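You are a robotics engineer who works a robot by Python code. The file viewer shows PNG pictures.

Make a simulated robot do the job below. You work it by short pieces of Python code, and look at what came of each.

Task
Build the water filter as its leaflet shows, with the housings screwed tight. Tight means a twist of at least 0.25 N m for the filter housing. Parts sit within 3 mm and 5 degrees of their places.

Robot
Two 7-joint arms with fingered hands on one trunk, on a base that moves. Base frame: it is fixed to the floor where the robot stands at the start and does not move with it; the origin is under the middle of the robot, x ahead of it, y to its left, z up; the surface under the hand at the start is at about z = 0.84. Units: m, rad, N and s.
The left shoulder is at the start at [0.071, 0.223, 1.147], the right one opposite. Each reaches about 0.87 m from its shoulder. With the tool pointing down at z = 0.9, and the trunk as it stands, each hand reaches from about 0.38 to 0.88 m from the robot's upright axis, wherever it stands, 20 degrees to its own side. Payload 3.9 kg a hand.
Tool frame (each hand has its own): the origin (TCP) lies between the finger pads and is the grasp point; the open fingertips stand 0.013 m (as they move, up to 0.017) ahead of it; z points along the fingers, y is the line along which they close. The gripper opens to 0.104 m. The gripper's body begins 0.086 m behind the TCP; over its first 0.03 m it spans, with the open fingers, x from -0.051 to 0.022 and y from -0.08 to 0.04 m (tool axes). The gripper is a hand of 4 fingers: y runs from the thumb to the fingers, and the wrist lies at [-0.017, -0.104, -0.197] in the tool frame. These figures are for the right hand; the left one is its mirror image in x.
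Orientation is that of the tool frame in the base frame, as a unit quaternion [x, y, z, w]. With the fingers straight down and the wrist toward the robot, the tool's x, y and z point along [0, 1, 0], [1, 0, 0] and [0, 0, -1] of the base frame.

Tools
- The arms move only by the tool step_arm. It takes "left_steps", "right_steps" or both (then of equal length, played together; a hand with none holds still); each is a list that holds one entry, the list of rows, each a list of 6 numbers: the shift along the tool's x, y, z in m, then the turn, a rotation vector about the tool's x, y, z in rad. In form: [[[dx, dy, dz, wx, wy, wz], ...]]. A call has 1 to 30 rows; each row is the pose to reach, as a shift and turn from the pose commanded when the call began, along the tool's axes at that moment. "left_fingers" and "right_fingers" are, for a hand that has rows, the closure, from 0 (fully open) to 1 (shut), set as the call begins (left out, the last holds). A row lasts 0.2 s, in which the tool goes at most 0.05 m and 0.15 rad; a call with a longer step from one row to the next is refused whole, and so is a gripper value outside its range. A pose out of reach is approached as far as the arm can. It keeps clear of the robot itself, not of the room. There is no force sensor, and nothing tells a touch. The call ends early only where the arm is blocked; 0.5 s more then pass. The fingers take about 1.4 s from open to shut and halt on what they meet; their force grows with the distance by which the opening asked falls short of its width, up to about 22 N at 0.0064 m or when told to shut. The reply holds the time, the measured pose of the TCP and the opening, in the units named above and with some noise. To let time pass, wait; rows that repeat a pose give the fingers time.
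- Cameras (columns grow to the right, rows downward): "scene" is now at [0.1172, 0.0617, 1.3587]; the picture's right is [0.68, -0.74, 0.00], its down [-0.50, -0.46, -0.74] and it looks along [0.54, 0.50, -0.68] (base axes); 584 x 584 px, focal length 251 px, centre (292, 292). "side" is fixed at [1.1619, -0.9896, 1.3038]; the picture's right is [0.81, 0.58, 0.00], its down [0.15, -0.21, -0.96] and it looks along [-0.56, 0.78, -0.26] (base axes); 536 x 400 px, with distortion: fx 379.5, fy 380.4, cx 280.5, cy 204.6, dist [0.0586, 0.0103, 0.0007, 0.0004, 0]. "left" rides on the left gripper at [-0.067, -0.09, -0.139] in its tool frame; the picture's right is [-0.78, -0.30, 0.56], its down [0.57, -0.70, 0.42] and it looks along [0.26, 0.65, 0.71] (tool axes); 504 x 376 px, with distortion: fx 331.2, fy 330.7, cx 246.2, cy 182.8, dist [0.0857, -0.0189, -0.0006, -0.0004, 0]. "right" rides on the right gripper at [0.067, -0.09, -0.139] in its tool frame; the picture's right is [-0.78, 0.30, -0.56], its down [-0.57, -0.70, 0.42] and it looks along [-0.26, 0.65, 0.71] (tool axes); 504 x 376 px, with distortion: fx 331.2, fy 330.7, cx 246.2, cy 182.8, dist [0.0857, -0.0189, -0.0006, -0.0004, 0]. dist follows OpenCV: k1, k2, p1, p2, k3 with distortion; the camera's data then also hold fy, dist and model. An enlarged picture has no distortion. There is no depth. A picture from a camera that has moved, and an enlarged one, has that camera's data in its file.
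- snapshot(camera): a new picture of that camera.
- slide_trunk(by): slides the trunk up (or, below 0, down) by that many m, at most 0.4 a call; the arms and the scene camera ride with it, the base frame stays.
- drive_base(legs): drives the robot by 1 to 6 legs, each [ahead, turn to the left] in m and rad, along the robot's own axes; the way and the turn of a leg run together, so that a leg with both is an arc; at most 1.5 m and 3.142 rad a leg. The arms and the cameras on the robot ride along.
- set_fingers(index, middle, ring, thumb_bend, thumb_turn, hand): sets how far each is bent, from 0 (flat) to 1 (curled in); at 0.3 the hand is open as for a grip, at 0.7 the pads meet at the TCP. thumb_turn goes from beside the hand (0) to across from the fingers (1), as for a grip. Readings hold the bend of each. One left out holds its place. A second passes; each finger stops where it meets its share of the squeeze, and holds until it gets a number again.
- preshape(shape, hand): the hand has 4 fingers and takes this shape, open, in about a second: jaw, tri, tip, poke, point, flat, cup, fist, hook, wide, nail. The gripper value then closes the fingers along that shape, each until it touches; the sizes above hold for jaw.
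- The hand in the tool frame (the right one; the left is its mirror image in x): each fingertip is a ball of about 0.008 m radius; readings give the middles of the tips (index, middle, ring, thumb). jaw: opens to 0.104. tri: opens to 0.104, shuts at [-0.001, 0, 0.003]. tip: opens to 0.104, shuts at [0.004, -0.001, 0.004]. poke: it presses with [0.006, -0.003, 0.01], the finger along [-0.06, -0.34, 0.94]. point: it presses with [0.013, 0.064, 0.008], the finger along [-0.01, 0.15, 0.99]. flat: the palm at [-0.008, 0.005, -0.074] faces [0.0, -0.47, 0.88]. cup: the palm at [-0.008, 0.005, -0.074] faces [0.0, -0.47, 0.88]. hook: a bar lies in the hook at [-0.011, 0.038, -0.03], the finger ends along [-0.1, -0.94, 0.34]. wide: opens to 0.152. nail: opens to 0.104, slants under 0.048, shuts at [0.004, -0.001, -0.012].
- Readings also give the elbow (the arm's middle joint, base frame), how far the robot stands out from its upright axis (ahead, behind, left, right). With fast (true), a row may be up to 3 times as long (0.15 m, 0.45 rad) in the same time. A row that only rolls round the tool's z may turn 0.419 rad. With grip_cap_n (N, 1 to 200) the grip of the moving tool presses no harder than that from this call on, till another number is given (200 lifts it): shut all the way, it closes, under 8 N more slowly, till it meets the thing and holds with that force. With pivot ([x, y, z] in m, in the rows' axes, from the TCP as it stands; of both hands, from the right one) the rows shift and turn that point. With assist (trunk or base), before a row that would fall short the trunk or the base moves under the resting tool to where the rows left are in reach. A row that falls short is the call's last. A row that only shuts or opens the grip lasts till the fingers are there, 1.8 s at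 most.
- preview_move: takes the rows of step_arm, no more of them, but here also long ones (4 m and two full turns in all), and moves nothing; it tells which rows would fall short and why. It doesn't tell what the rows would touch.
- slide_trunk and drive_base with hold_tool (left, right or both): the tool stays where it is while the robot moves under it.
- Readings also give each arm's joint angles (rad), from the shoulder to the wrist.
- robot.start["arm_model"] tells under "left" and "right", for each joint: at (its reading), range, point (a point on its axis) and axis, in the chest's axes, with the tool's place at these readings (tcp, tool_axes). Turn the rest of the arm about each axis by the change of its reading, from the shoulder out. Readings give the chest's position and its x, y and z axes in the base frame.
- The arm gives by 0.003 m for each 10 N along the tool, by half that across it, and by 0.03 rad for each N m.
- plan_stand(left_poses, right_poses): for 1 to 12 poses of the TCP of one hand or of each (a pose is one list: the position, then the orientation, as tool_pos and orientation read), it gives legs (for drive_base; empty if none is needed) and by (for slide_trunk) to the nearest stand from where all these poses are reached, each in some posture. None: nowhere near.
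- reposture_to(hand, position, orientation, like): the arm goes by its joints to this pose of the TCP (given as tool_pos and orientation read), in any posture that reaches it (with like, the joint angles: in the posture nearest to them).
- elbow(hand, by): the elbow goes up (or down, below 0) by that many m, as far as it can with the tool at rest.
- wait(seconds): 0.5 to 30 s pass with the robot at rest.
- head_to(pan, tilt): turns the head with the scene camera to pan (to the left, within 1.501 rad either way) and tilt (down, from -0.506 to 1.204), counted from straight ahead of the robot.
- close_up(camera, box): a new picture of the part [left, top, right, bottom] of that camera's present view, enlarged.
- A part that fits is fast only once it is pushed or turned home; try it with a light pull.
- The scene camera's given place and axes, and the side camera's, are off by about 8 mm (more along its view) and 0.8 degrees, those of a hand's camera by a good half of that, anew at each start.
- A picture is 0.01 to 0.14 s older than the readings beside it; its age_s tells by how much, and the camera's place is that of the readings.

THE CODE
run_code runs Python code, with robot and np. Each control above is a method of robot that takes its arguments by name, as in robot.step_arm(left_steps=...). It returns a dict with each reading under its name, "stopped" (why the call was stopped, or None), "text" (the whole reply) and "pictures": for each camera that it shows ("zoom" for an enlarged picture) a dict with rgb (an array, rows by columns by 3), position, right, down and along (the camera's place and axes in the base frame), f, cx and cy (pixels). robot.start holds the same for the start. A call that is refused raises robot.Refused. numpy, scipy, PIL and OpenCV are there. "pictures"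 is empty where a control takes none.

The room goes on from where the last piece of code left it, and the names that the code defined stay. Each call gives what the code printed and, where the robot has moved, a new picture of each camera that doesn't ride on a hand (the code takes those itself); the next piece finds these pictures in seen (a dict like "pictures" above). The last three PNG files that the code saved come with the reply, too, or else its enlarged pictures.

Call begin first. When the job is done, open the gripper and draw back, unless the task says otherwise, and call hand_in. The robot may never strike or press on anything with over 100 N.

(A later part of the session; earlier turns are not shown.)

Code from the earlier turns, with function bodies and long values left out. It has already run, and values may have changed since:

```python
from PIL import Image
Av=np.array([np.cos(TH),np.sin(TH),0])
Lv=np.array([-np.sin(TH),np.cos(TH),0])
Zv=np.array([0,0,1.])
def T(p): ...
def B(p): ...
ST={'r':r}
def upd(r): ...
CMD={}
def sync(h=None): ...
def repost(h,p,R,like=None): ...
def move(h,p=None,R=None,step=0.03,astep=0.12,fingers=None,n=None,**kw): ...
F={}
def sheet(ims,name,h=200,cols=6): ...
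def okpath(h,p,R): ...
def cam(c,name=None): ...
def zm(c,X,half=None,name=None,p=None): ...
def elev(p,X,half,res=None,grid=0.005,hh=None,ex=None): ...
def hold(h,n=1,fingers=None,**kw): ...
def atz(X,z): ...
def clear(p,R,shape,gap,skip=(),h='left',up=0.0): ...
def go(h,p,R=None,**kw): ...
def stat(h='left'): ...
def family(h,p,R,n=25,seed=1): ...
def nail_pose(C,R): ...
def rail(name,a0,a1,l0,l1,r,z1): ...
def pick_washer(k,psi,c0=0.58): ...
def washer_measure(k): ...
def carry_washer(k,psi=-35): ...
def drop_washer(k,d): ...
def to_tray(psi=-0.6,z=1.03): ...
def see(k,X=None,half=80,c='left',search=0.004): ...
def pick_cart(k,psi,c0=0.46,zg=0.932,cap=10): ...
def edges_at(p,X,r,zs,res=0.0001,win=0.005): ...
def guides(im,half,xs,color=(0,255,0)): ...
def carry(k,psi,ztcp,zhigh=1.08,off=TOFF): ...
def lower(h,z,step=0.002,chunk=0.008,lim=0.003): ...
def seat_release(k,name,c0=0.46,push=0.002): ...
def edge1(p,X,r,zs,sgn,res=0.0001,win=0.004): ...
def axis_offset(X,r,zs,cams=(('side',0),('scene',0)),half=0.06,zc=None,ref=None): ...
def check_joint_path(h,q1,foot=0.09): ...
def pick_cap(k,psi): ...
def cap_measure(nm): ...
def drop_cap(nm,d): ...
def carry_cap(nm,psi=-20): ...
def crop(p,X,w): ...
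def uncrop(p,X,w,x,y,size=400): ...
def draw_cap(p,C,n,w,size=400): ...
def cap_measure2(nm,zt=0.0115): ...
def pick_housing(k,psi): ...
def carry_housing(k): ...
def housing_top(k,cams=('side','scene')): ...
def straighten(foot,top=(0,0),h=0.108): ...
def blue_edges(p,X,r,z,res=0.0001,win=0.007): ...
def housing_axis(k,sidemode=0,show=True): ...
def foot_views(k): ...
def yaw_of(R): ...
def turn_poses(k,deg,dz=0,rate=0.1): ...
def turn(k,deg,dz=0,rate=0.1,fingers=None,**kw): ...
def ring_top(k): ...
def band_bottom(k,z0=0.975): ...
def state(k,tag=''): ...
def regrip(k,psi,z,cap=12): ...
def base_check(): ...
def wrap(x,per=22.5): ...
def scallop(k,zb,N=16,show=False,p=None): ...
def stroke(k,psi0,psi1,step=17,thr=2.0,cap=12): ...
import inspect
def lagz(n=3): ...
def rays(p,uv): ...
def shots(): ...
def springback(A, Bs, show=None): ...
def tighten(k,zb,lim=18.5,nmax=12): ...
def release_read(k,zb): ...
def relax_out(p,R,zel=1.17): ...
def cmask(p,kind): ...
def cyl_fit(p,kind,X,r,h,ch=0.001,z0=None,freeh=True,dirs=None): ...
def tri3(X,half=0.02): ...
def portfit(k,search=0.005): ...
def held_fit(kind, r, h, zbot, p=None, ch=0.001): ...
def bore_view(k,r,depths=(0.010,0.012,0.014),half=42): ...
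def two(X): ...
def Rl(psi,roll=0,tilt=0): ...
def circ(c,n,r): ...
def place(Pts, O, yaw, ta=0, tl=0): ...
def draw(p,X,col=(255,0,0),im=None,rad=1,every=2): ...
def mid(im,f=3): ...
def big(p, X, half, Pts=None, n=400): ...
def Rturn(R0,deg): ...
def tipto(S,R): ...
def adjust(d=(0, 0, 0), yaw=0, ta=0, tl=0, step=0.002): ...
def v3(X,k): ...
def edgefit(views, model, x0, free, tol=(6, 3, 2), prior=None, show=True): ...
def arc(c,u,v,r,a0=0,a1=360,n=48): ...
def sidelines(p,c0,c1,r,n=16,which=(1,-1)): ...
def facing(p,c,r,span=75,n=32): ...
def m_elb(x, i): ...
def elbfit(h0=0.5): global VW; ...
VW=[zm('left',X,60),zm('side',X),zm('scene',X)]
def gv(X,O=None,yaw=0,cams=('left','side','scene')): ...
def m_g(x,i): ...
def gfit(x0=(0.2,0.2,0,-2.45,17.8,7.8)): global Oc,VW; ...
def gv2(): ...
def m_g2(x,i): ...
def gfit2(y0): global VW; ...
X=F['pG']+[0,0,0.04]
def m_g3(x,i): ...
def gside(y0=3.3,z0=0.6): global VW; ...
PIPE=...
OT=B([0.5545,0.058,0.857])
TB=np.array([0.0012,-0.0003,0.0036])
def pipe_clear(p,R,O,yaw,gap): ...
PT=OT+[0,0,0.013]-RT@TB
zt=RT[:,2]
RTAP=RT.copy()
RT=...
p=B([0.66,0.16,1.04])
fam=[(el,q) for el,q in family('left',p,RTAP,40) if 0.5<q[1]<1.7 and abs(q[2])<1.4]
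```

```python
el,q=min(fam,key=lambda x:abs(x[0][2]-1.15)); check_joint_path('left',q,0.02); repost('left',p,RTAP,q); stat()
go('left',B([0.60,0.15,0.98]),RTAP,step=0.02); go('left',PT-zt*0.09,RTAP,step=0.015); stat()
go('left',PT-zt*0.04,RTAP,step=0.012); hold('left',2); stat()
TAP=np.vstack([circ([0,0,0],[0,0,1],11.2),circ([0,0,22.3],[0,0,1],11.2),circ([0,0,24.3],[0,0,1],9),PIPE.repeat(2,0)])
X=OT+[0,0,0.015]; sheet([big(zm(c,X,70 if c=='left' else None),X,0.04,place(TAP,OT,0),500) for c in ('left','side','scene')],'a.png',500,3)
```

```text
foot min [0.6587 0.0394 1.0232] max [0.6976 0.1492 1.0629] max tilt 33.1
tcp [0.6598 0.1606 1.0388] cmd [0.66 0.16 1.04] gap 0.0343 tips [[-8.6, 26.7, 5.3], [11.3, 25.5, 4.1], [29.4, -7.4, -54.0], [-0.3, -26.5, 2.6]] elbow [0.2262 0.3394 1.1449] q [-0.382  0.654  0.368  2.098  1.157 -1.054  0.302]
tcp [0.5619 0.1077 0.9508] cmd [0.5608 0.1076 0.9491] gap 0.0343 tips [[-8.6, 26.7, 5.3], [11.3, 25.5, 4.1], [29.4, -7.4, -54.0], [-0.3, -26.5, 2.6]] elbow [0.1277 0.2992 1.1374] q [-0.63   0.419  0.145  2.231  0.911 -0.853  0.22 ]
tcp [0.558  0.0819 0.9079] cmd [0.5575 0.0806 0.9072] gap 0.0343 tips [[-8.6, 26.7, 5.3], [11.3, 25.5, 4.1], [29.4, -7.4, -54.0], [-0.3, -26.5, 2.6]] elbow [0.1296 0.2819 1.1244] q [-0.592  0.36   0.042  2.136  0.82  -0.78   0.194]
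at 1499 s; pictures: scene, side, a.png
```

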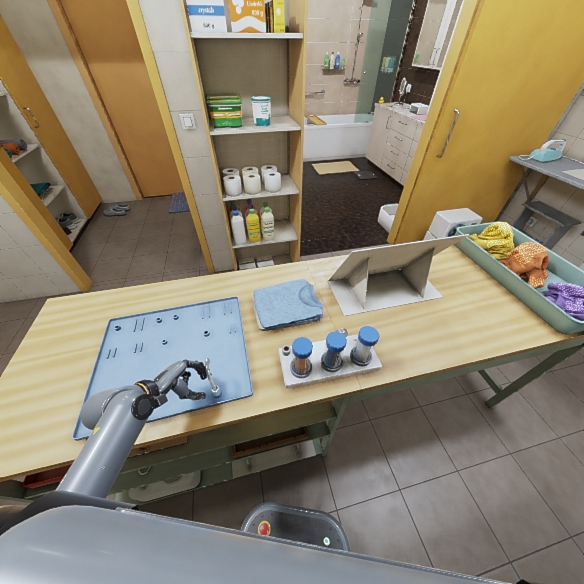

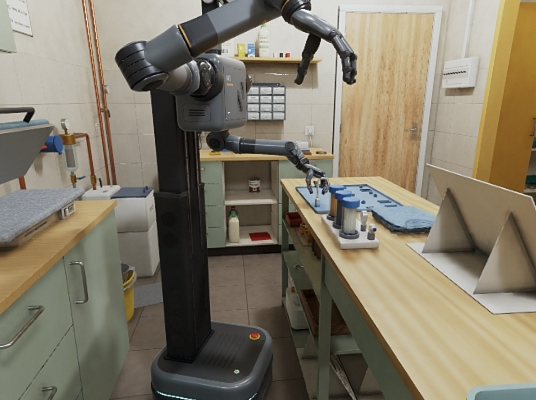

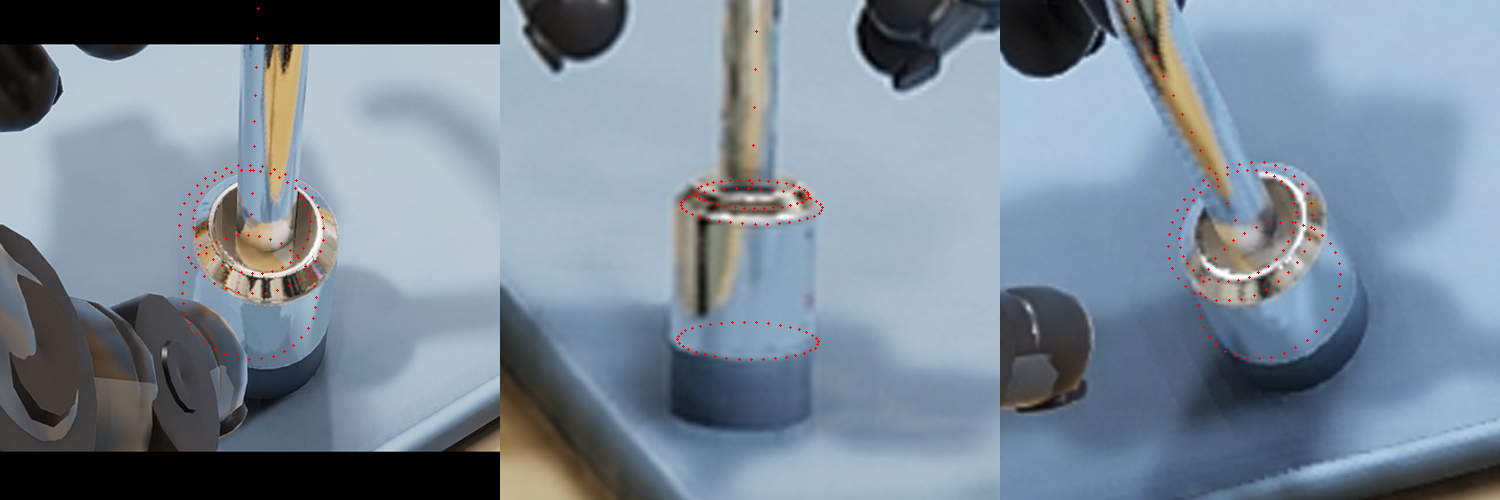

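```python
def m_t(x,i):
    O=OT+B([x[0],x[1],0])/1000; p=VW[0]
    return sidelines(p,O+Zv*0.003,O+Zv*0.02,0.0112,12,which=(1,))+sidelines(p,O+Zv*0.014,O+Zv*0.021,0.0112,8,which=(-1,))+sidelines(p,O+Zv*0.04,O+Zv*0.065,0.0045,12)+[facing(p,O+Zv*0.0225,0.0112,70),facing(p,O+Zv*0.0245,0.0091,70)]
VW=[zm('left',X,70)]; x=edgefit(VW,m_t,[-1.6,-2.2],range(2),tol=(5,3,2)); v=big(VW[0],X,0.03,np.vstack(m_t(x,0)),500)
OT=OT+B([x[0],x[1],0])/1000; PT=OT+[0,0,0.013]-RTAP@TB; print(T(OT))
go('left',PT-zt*0.015,RTAP,step=0.008); go('left',PT,RTAP,step=0.005); hold('left',2); stat()
X=OT+[0,0,0.015]; sheet([v]+[big(zm(c,X,70 if c=='left' else None),X,0.04,place(TAP,OT,0),500) for c in ('left','side','scene')],'a.png',400,4)
```

```text
fit [-1.69 -1.58] inl 0.72 n 90
[0.5528 0.0564 0.857 ]
tcp [0.5535 0.0578 0.8739] cmd [0.5531 0.0573 0.8737] gap 0.0343 tips [[-8.6, 26.7, 5.3], [11.3, 25.5, 4.1], [29.4, -7.4, -54.0], [-0.3, -26.5, 2.6]] elbow [0.1313 0.2624 1.1134] q [-0.56   0.304 -0.031  2.046  0.754 -0.714  0.169]
at 1502 s; pictures: scene, side, a.png
```

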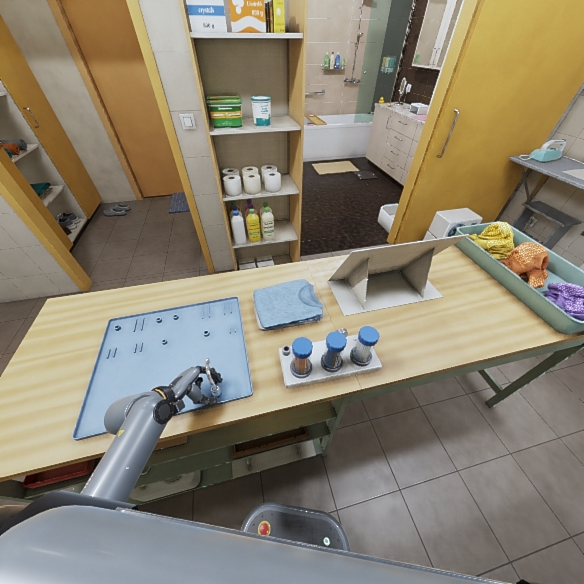

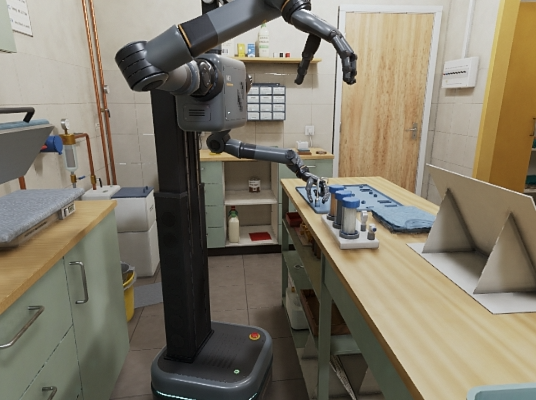

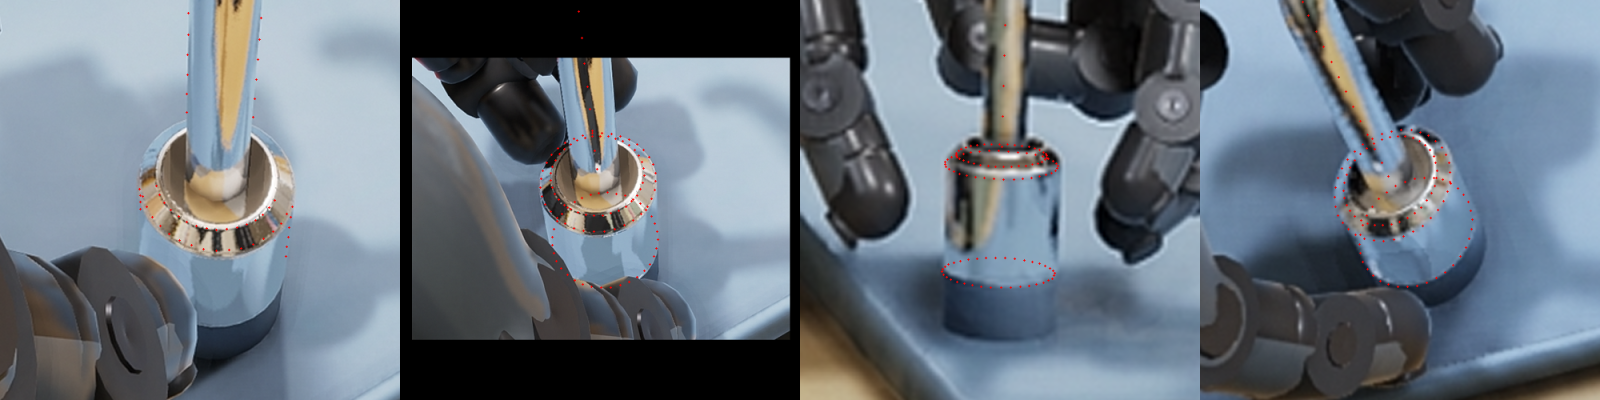

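```python
move('left',CMD['left'][0]+RTAP[:,1]*0.0011,n=1); hold('left',1)
hold('left',1,1.0,grip_cap_n=10); hold('left',3); stat()
O_t=RTAP.T@(OT-CMD['left'][0])
def tapside(O): X=O+B([0.02,0,0.055]); return guides(elev(zm('side',X,46),O+[0,0,0.055],0.06,hh=0.075,grid=0.005,res=0.00025),0.06,[0])
a=tapside(OT)
move('left',CMD['left'][0]+[0,0,0.007],step=0.002); hold('left',1); stat(); b=tapside(OT)
move('left',CMD['left'][0]+[0,0,0.013],step=0.003); hold('left',2); stat(); c=tapside(OT+[0,0,0.01])
sheet([a,b,c],'a.png',601,3)
```

```text
tcp [0.5543 0.058  0.8737] cmd [0.5542 0.0571 0.8737] gap 0.0138 tips [[-8.0, 13.9, 3.8], [10.3, 13.1, 4.5], [29.8, -4.7, -63.8], [0.7, -18.8, 3.3]] elbow [0.1339 0.262  1.1109] q [-0.557  0.307 -0.03   2.044  0.757 -0.716  0.169]
tcp [0.5544 0.0573 0.8803] cmd [0.5542 0.0571 0.8807] gap 0.0137 tips [[-8.0, 13.9, 3.8], [10.3, 13.1, 4.5], [29.8, -4.7, -63.8], [0.6, -18.8, 2.7]] elbow [0.1343 0.2631 1.1153] q [-0.562  0.307 -0.026  2.065  0.747 -0.73   0.183]
tcp [0.556  0.0574 0.8934] cmd [0.5542 0.0571 0.8937] gap 0.0137 tips [[-8.0, 13.9, 3.8], [10.3, 13.1, 4.5], [29.8, -4.7, -63.8], [0.6, -18.8, 2.7]] elbow [0.13   0.2621 1.1131] q [-0.569  0.295 -0.009  2.105  0.737 -0.768  0.195]
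at 1508 s; pictures: scene, side, a.png
```

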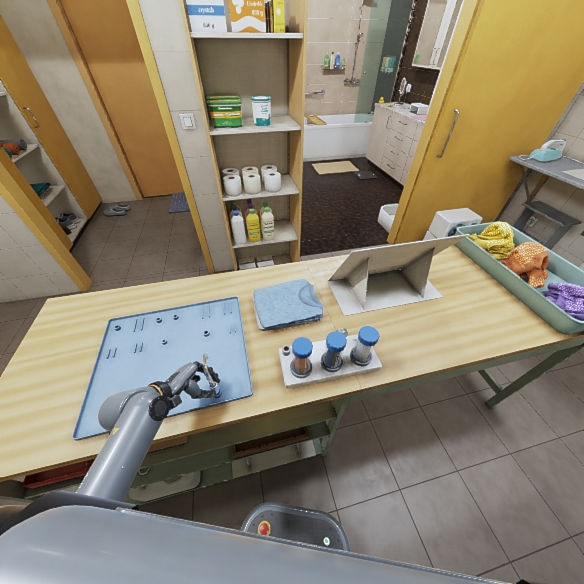

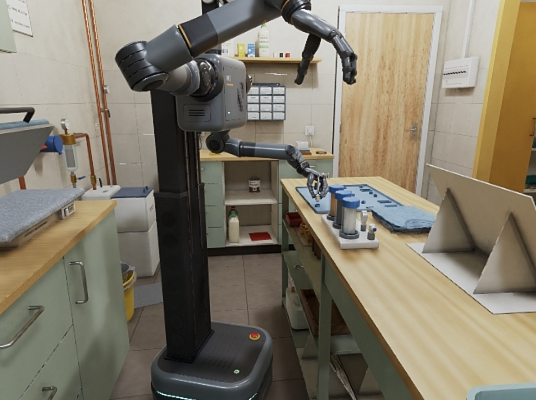

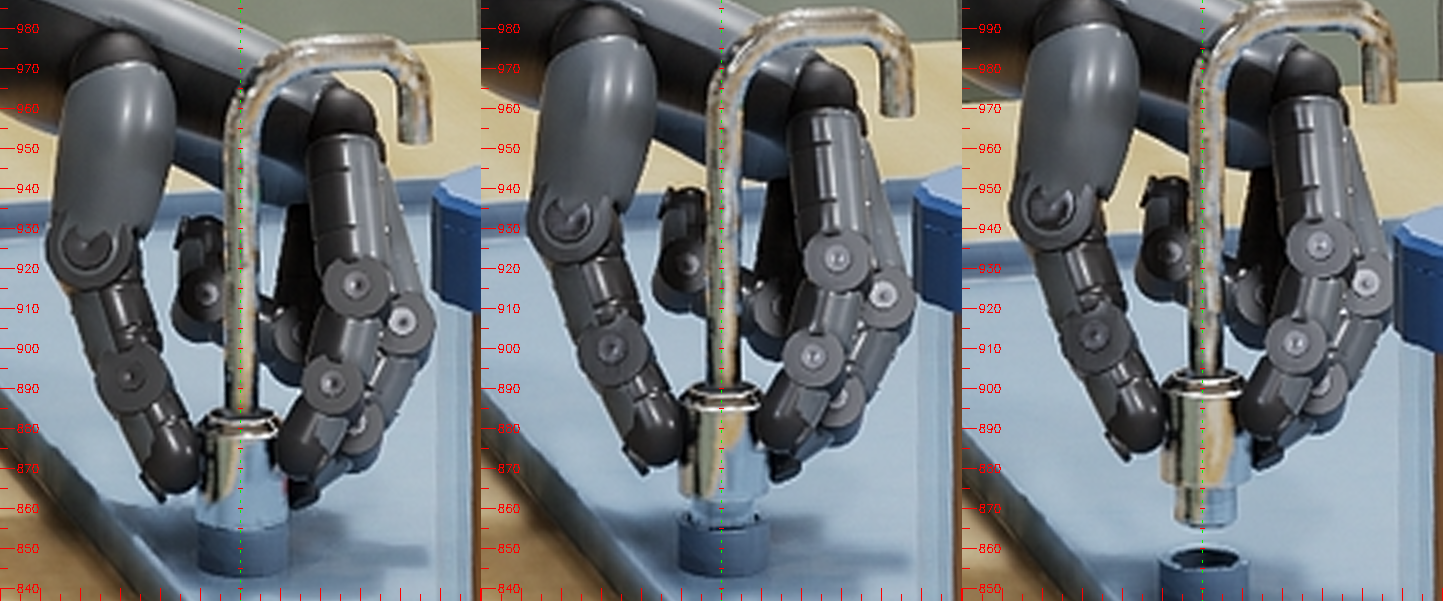

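```python
RH=RTAP.copy(); S_t=O_t+RH.T@np.array([0,0,-0.011])
go('left',B([0.60,0.06,0.95]),step=0.015); go('left',B([0.67,-0.02,1.02]),step=0.02); stat()
R=Rturn(RH,-2.45); go('left',tipto(atz(F['pOUT'],0.99)+B([0.02,0.01,0]),R),R,step=0.02); hold('left',2); stat()
Oc=CMD['left'][0]+R@O_t; X=Oc+B([0.015,0,0.055]); VW=[zm('side',X,52),zm('scene',X,60),cam('left')]
sheet([big(p,X,0.08,place(TAP,Oc,-2.45),520) for p in VW[:2]]+[draw(VW[2],place(TAP,Oc,-2.45))],'a.png',400,3)
```

```text
tcp [ 0.6705 -0.0208  1.0206] cmd [ 0.67 -0.02  1.02] gap 0.0138 tips [[-8.2, 14.2, 5.3], [10.3, 13.1, 4.5], [29.8, -4.7, -63.8], [0.6, -18.8, 2.7]] elbow [0.2622 0.2353 1.0843] q [-0.119  0.347 -0.028  2.096  0.562 -1.094  0.559]
tcp [ 0.6458 -0.1521  1.0176] cmd [ 0.6457 -0.1526  1.0177] gap 0.0138 tips [[-8.2, 14.2, 5.3], [10.3, 13.1, 4.5], [29.8, -4.7, -63.8], [-0.5, -17.8, 2.9]] elbow [0.2848 0.1787 1.0732] q [ 0.024  0.22  -0.319  1.998  0.255 -1.077  0.768]
at 1514 s; pictures: scene, side, a.png
```

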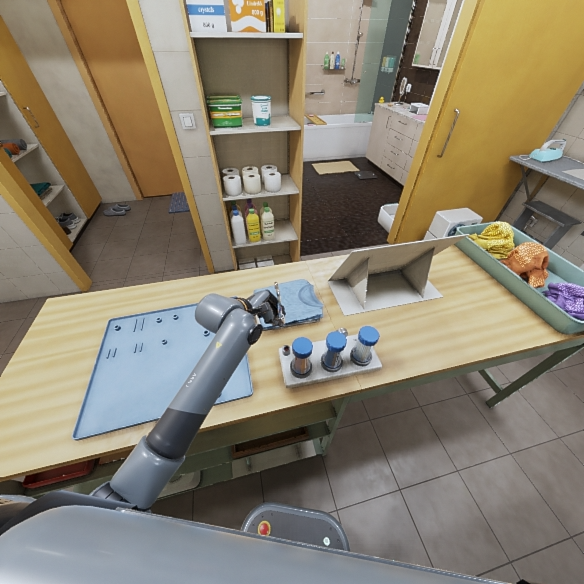

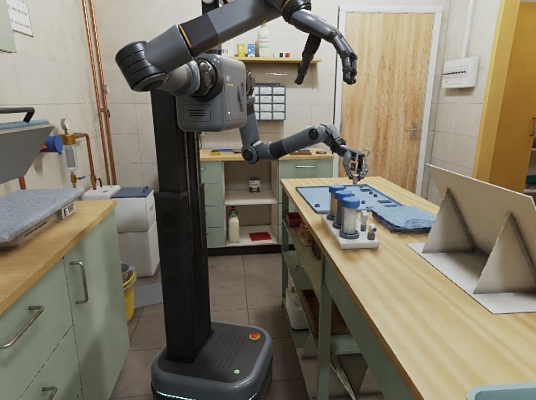

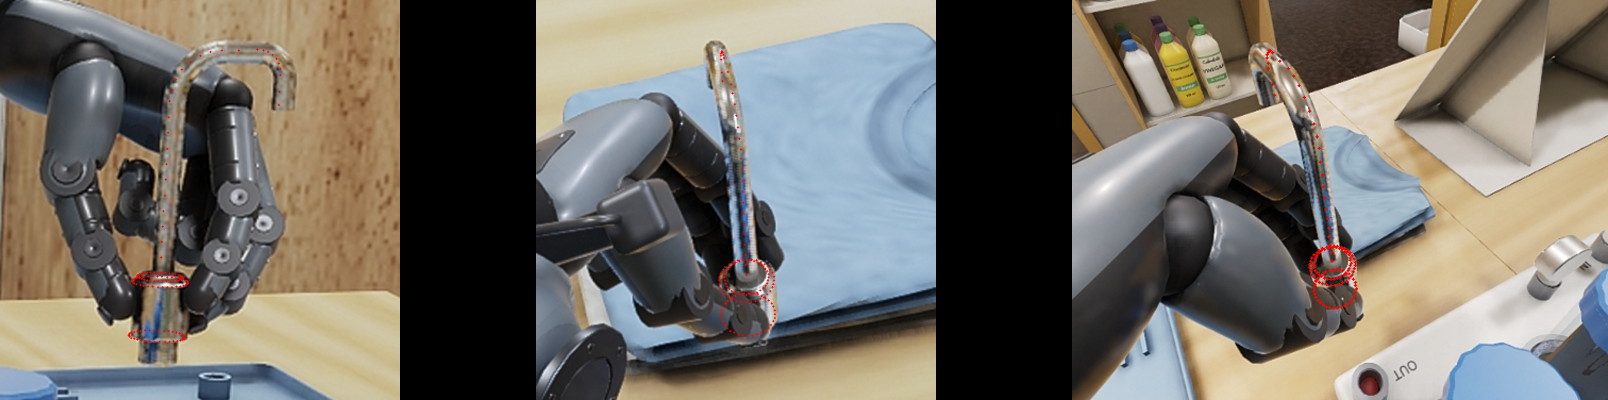

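```python
def tube(p,Cl,r):
    tg=np.gradient(Cl,axis=0); tg/=np.linalg.norm(tg,axis=1)[:,None]; d=Cl-p['position']; d/=np.linalg.norm(d,axis=1)[:,None]; e=np.cross(d,tg); e/=np.linalg.norm(e,axis=1)[:,None]
    return [Cl+r*e,Cl-r*e]
t_=np.radians(np.linspace(0,90,14))
def pipe_parts(L=44.6,H=115):
    return [np.array([[0,0,z] for z in np.linspace(32,H-20,24)]),np.stack([20-20*np.cos(t_),0*t_,H-20+20*np.sin(t_)],1),np.array([[x,0,H] for x in np.linspace(20,L-10,8)]),np.stack([L-10+10*np.sin(t_),0*t_,H-10+10*np.cos(t_)],1),np.array([[L,0,z] for z in np.linspace(H-11,H-21,8)])]
def m_tap(x,i):
    # x: yaw, ta, tl, L, H, r, then a shift (a,l,z) for each view
    p=VW[i]; O=Oc+B(x[6+3*i:9+3*i])/1000; P_=lambda A:place(A,O,x[0],x[1],x[2]); pp=pipe_parts(x[3],x[4]); out=[]
    for j in ((0,1,2,3,4) if KIND[i]=='side' else (0,1,2,4)):
        tb=tube(p,P_(pp[j]),x[5]/1000); out+=tb if (j!=4 or KIND[i]=='side') else [max(tb,key=lambda c:T(c.mean(0))[1])]
    return out
def tapfit(x0=(-0.5,0,1,44.6,115.5,4.5),kinds=('side','scene','left'),O=None):
    global VW,Oc,KIND
    Oc=CMD['left'][0]+CMD['left'][1]@O_t if O is None else O; X=Oc+B([0.015,0,0.068]); KIND=kinds
    VW=[zm(c,X if c!='left' else Oc+B([0.012,0,0.09]),{'side':46,'scene':50,'left':170}[c]) for c in kinds]; n=len(kinds)
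    x=edgefit(VW,m_tap,list(x0)+[0]*(3*n),range(6+3*n),tol=(10,5,3,2),prior=lambda y:np.r_[(y[3]-44.6)/0.5,(y[4]-115.3)/0.5,(y[5]-4.5)/0.1,y[6:]/1.0])
    return x,[big(p,X,0.065,np.vstack(m_tap(x,i)).repeat(2,0),540) for i,p in enumerate(VW)]
x,v=tapfit(); sheet(v,'a.png',540,3)
```

```text
fit [ -2.41   2.36   1.04  40.93 115.06   4.39  -1.     0.29  -0.31  -8.82   0.35   0.04  -3.31   0.08  -0.91] inl 0.55 n 303
at 1514 s; pictures: a.png
```

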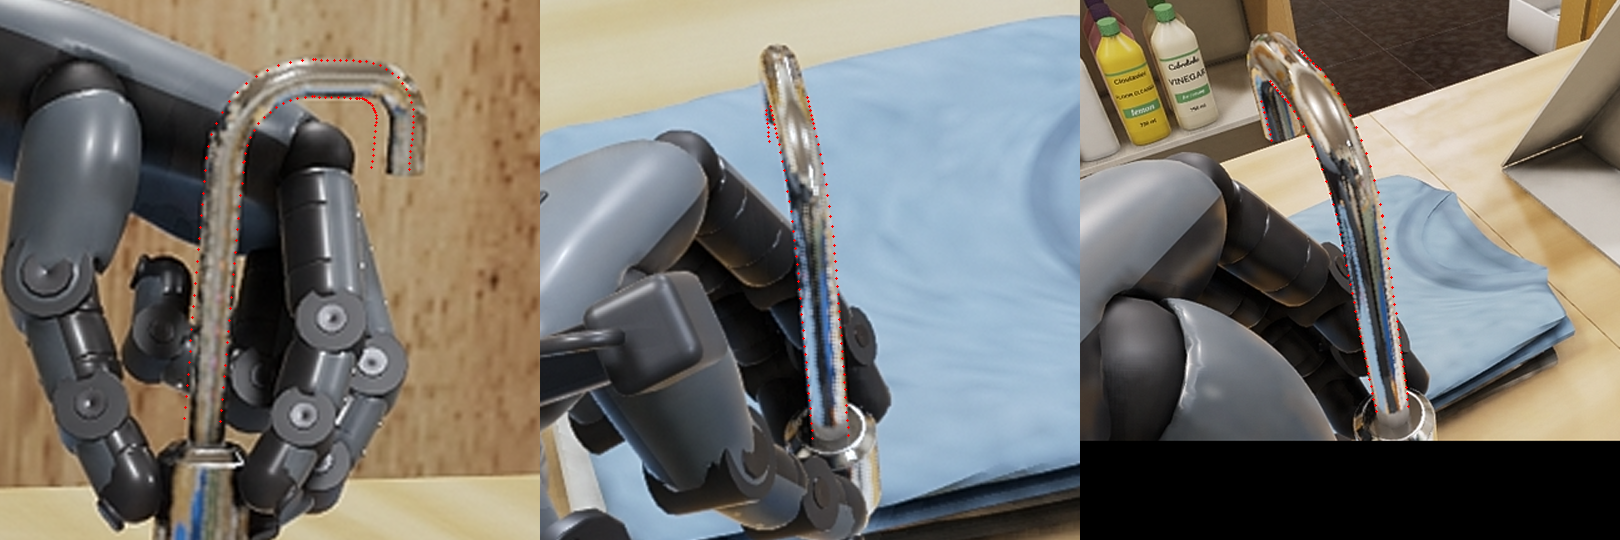

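```python
def tapviews(O=None,name='a.png'):
    Oc=CMD['left'][0]+CMD['left'][1]@O_t if O is None else O; X=Oc+B([0.015,0,0.06]); ps=zm('side',X,50); pc=zm('scene',X,50); pl=zm('left',Oc+B([0.012,0,0.085]),175); pl2=zm('left',Oc+B([0.04,0,0.105]),60)
    Y=Oc+[0,0,0.055]; ims=[guides(elev(ps,Y,0.055,hh=0.072,grid=0.005,res=0.00018,ex=Av),0.055,[-0.0047,0.0047,0.0399,0.0493])]
    for p in (pc,pl): ims.append(guides(elev(p,Y,0.018,hh=0.072,grid=0.005,res=0.00018,ex=-Lv),0.018,[-0.0045,0.0045]))
    Y2=Oc+B([0.0446,-0.0446*np.sin(np.radians(2.45)),0.1])
    ims.append(np.vstack([guides(elev(p,Y2,0.018,hh=0.018,grid=0.005,res=0.00009,ex=-Lv),0.018,[-0.0045,0.0045])[:400] for p in (pc,pl2)]))
    Image.fromarray(np.hstack([i[:800] for i in ims])).save(name)
tapviews()
```

```text
at 1514 s; pictures: a.png
```

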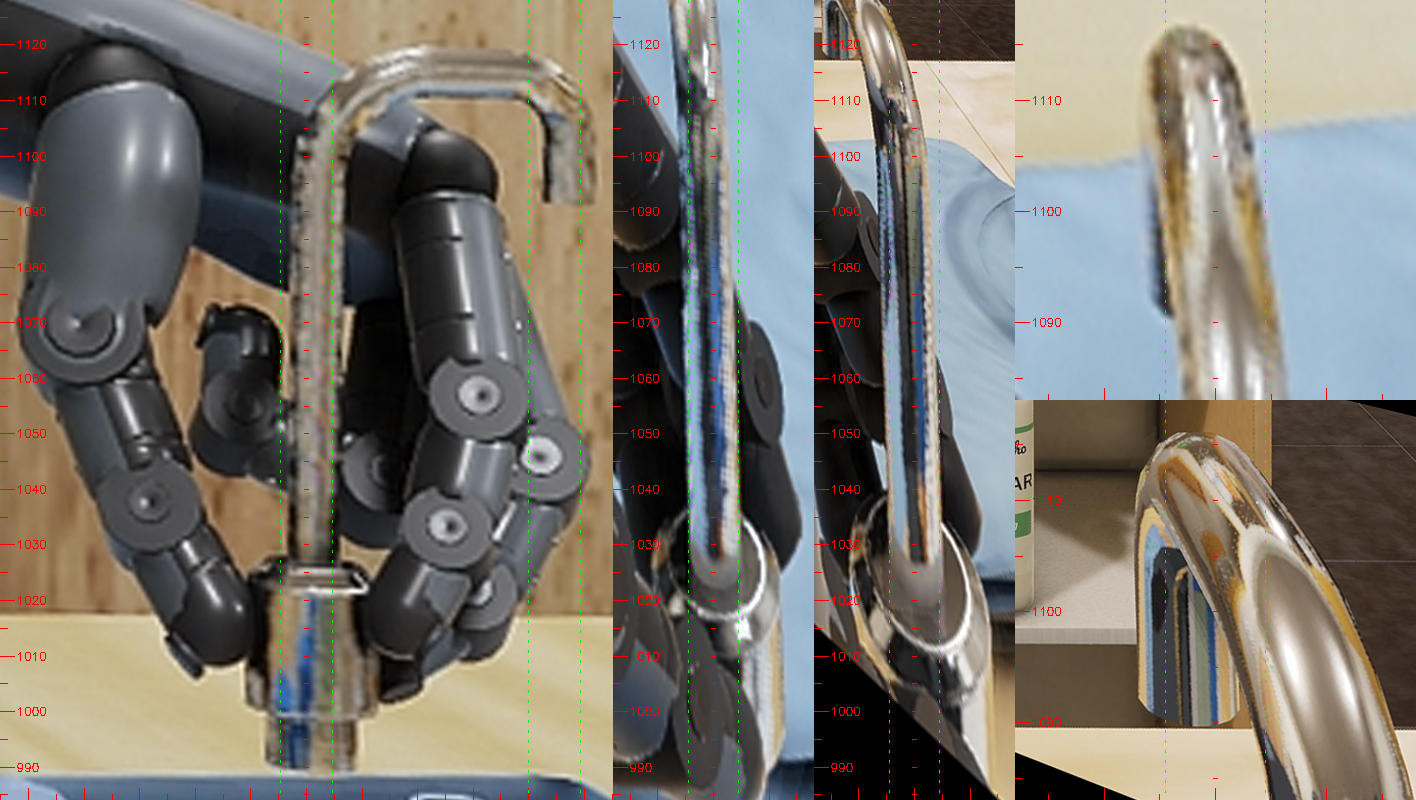

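```python
S_t=S_t+R.T@B([0.0007,-0.0014,0]); adjust((0,0,0),ta=-1.3,tl=-1.6); R=CMD['left'][1]
O_t=S_t+R.T@np.array([0,0,0.011])
P0=tipto(F['pOUT']-[0,0,0.011],R); print([clear(P0,R,'tri',g,('pOUT',),up=0.2) for g in (0.016,0.034)],okpath('left',P0,R))
go('left',tipto(F['pOUT']+B([0.006,0.003,0.05]),R),R,step=0.015); go('left',tipto(F['pOUT']+B([0,0,0.03]),R),R,step=0.01); hold('left',2)
p,o=portfit('pOUT'); v0=o['vis']; stat(); tapviews(name='b.png')
X=F['pOUT']+[0,0,0.02]; Oc=CMD['left'][0]+R@O_t; STEM=np.vstack([TAP,circ([0,0,-10.3],[0,0,1],7.7)])
sheet([v0]+[big(zm(c,X,70 if c=='left' else None),X,0.035,np.vstack([place(STEM,Oc,-2.45),circ(F['pOUT'],Zv,0.013)]),520) for c in ('left','scene')],'a.png',520,3)
```

```text
[(0.0212, 'H3'), (0.0156, 'H3')] True
port by hand cam mm [-0.37 -0.21  0.  ] [ 9.1  13.43] 0.4
tcp [ 0.6248 -0.1627  0.9486] cmd [ 0.6243 -0.162   0.9487] gap 0.0123 tips [[-8.2, 14.2, 5.3], [10.3, 13.1, 4.5], [29.8, -4.7, -63.8], [0.1, -19.2, 2.8]] elbow [0.2552 0.182  1.0724] q [-0.059  0.209 -0.412  1.881  0.143 -0.878  0.791]
at 1518 s; pictures: scene, side, b.png, a.png
```

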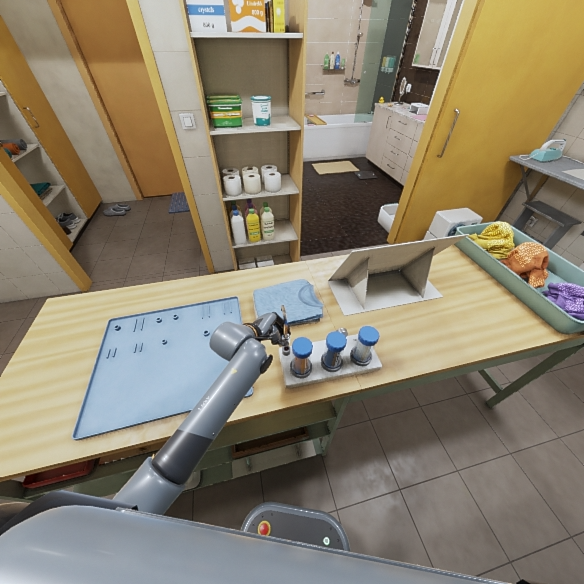

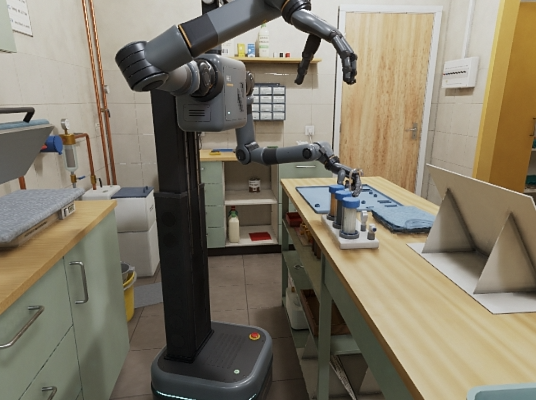

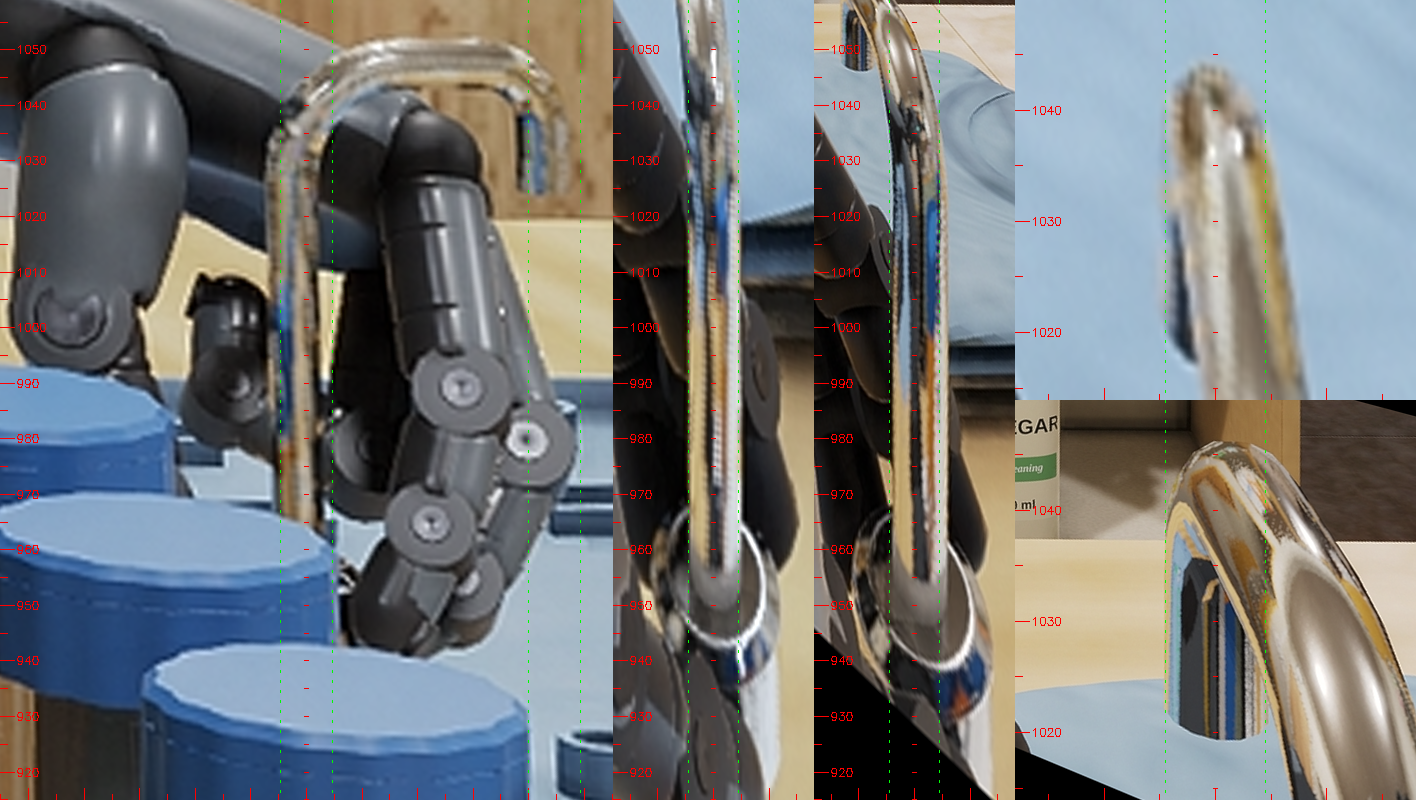

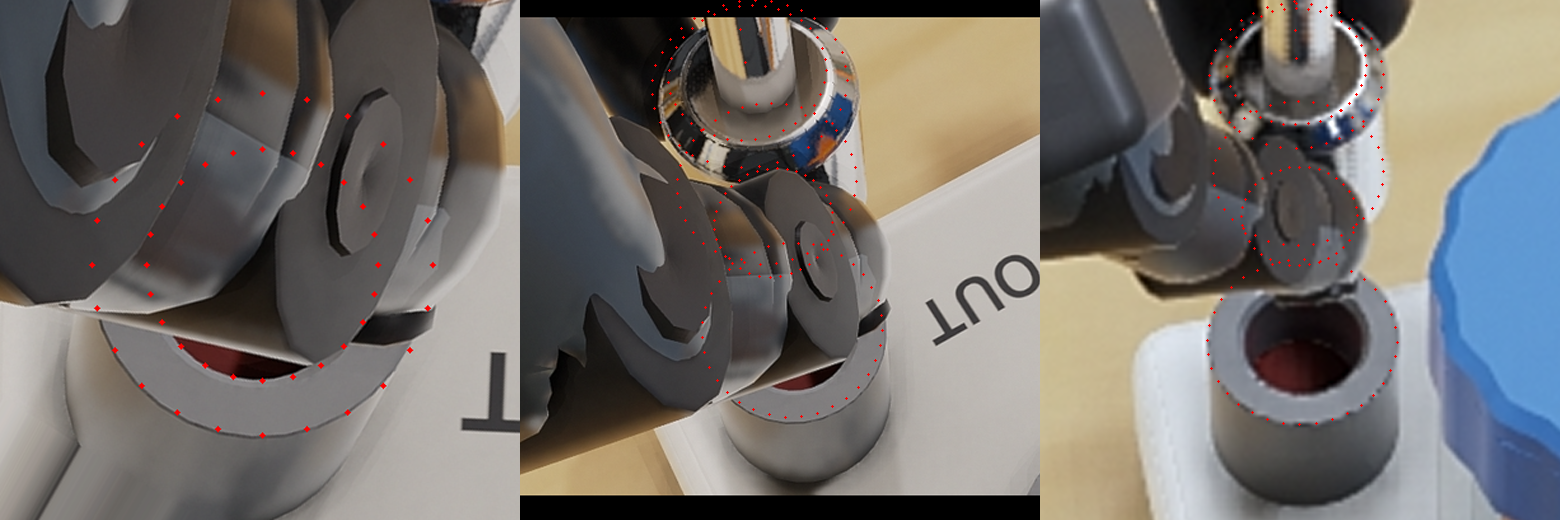

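```python
adjust((0.1,0.5,0),ta=0.9); R=CMD['left'][1]
move('left',CMD['left'][0]-[0,0,0.027],step=0.005); hold('left',2); stat()
def tapstrip(): 
    O=F['pOUT']; Y=O+[0,0,0.075]; ps=zm('side',Y+B([0.015,0,0.01]),48); pc=zm('scene',Y-[0,0,0.02],50)
    return np.hstack([guides(elev(ps,Y+B([0.02,0,0.02]),0.036,hh=0.05,grid=0.005,res=0.00018,ex=Av),0.036,[-0.0247,-0.0153,0.0199,0.0293]),guides(elev(pc,Y-[0,0,0.035],0.022,hh=0.06,grid=0.005,res=0.000216,ex=-Lv),0.022,[-0.013,-0.0045,0.0045,0.013])])
a=tapstrip(); z0=CMD['left'][0][2]
lower('left',z0-0.006,step=0.001,chunk=0.002,lim=0.002); hold('left',1); stat(); b=tapstrip()
Image.fromarray(np.hstack([a,b])).save('a.png')
```

```text
tcp [ 0.6247 -0.1608  0.9236] cmd [ 0.6249 -0.1615  0.9217] gap 0.0123 tips [[-8.2, 14.2, 5.3], [10.3, 13.1, 4.5], [29.8, -4.7, -63.8], [0.1, -19.2, 2.8]] elbow [0.2584 0.1805 1.0702] q [-0.056  0.202 -0.414  1.806  0.155 -0.82   0.778]
  z 0.9197 lag -0.5 tipz [  5.3   4.5 -63.8   3. ]
  z 0.9177 lag 1.1 tipz [  5.3   4.5 -63.8   3. ]
  z 0.9157 lag 0.4 tipz [  4.4   4.5 -63.8   2.7]
tcp [ 0.6261 -0.1634  0.9161] cmd [ 0.6249 -0.1615  0.9157] gap 0.0123 tips [[-7.1, 11.9, 4.4], [10.3, 13.1, 4.5], [29.8, -4.7, -63.8], [0.0, -17.2, 2.7]] elbow [0.2607 0.1785 1.0717] q [-0.056  0.199 -0.415  1.789  0.154 -0.805  0.777]
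at 1523 s; pictures: scene, side, a.png
```

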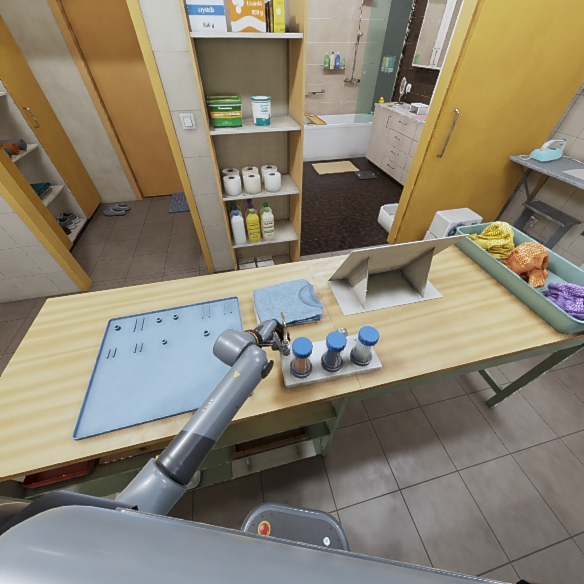

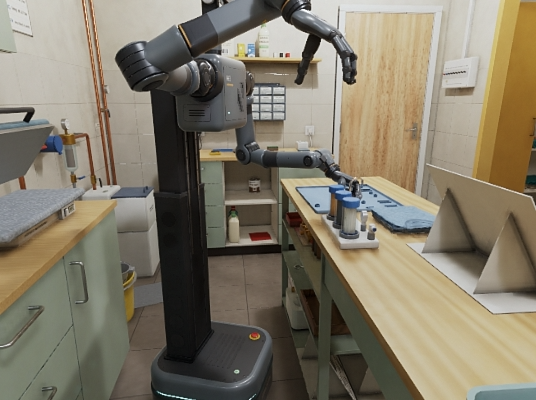

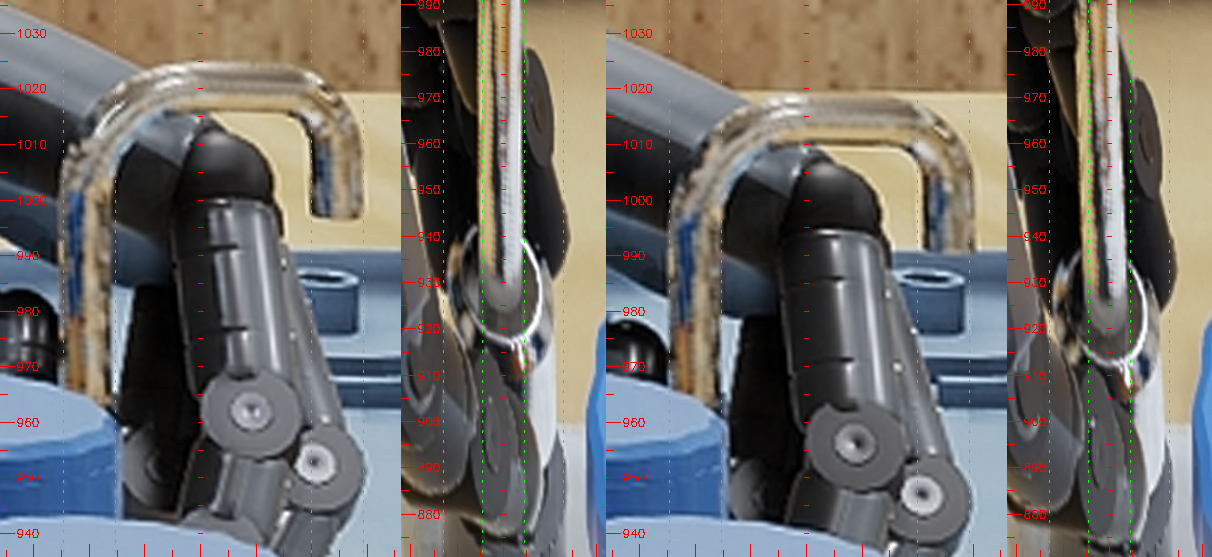

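```python
adjust((0,0,0),tl=-1.0); z0=CMD['left'][0][2]
lower('left',z0-0.003,step=0.001,chunk=0.0015,lim=0.0025); hold('left',1); stat()
tapviews(F['pOUT']+[0,0,0.005])
```

```text
z 0.9142 lag 2.3 tipz [  4.    4.5 -63.8   2.1]
  z 0.9127 lag 1.5 tipz [  4.    3.9 -63.8   2.1]
tcp [ 0.6261 -0.1612  0.9142] cmd [ 0.6249 -0.162   0.9127] gap 0.0112 tips [[-7.6, 10.7, 4.0], [11.6, 11.8, 3.9], [29.8, -4.7, -63.8], [0.0, -14.9, 2.1]] elbow [0.2579 0.1806 1.0708] q [-0.054  0.195 -0.419  1.78   0.133 -0.81   0.778]
at 1526 s; pictures: scene, side, a.png
```

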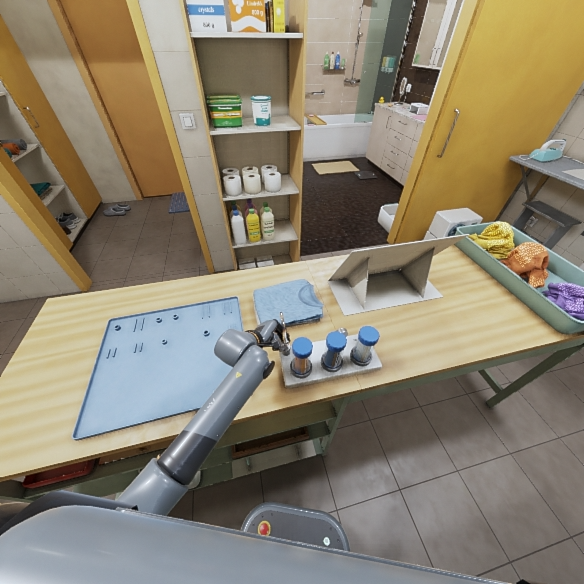

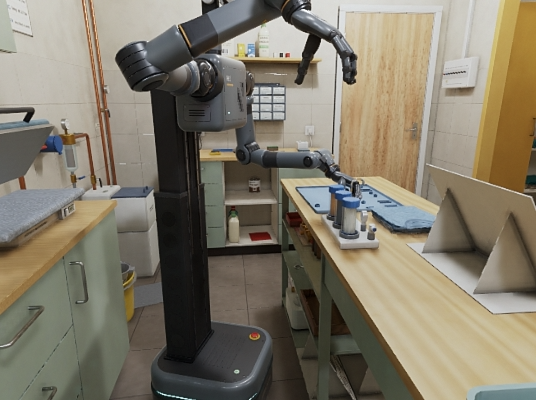

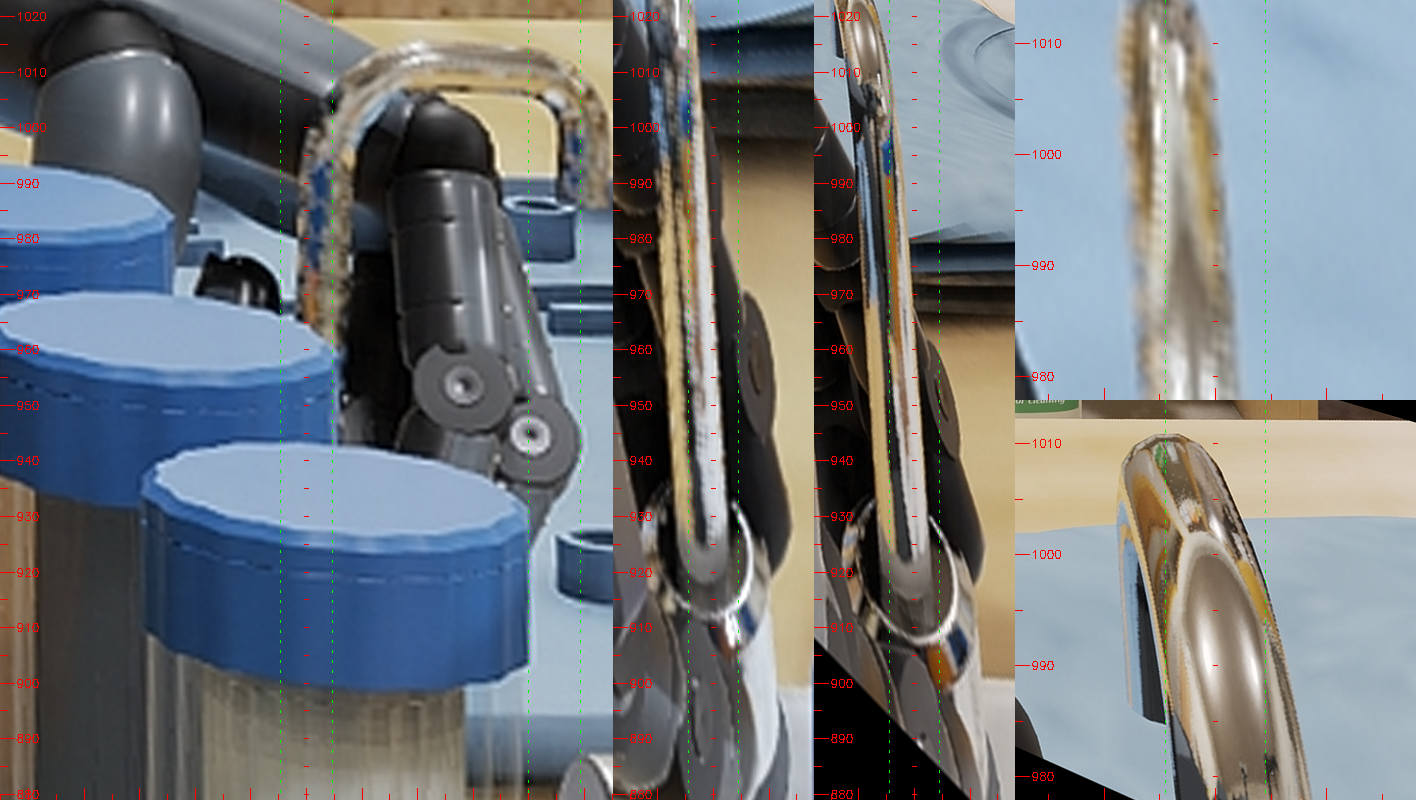

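```python
hold('left',2); stat(); X=F['pOUT']+[0,0,0.016]
sheet([big(zm(c,X,60 if c=='left' else None),X,0.03,None,600) for c in ('left','scene')],'a.png',600,2); print(ST['r']['left_bend'],lagz(1)[0])
```

```text
tcp [ 0.626  -0.1612  0.9142] cmd [ 0.6249 -0.162   0.9127] gap 0.011 tips [[-7.6, 10.7, 4.0], [10.5, 13.7, 4.1], [29.8, -4.7, -63.8], [0.0, -14.9, 2.1]] elbow [0.2579 0.1806 1.0708] q [-0.054  0.195 -0.419  1.78   0.133 -0.81   0.778]
[0.68, 0.66, 1.0, 0.64, 1.0] [-1.3 -5.1  0.3]
at 1526 s; pictures: scene, side, a.png
```

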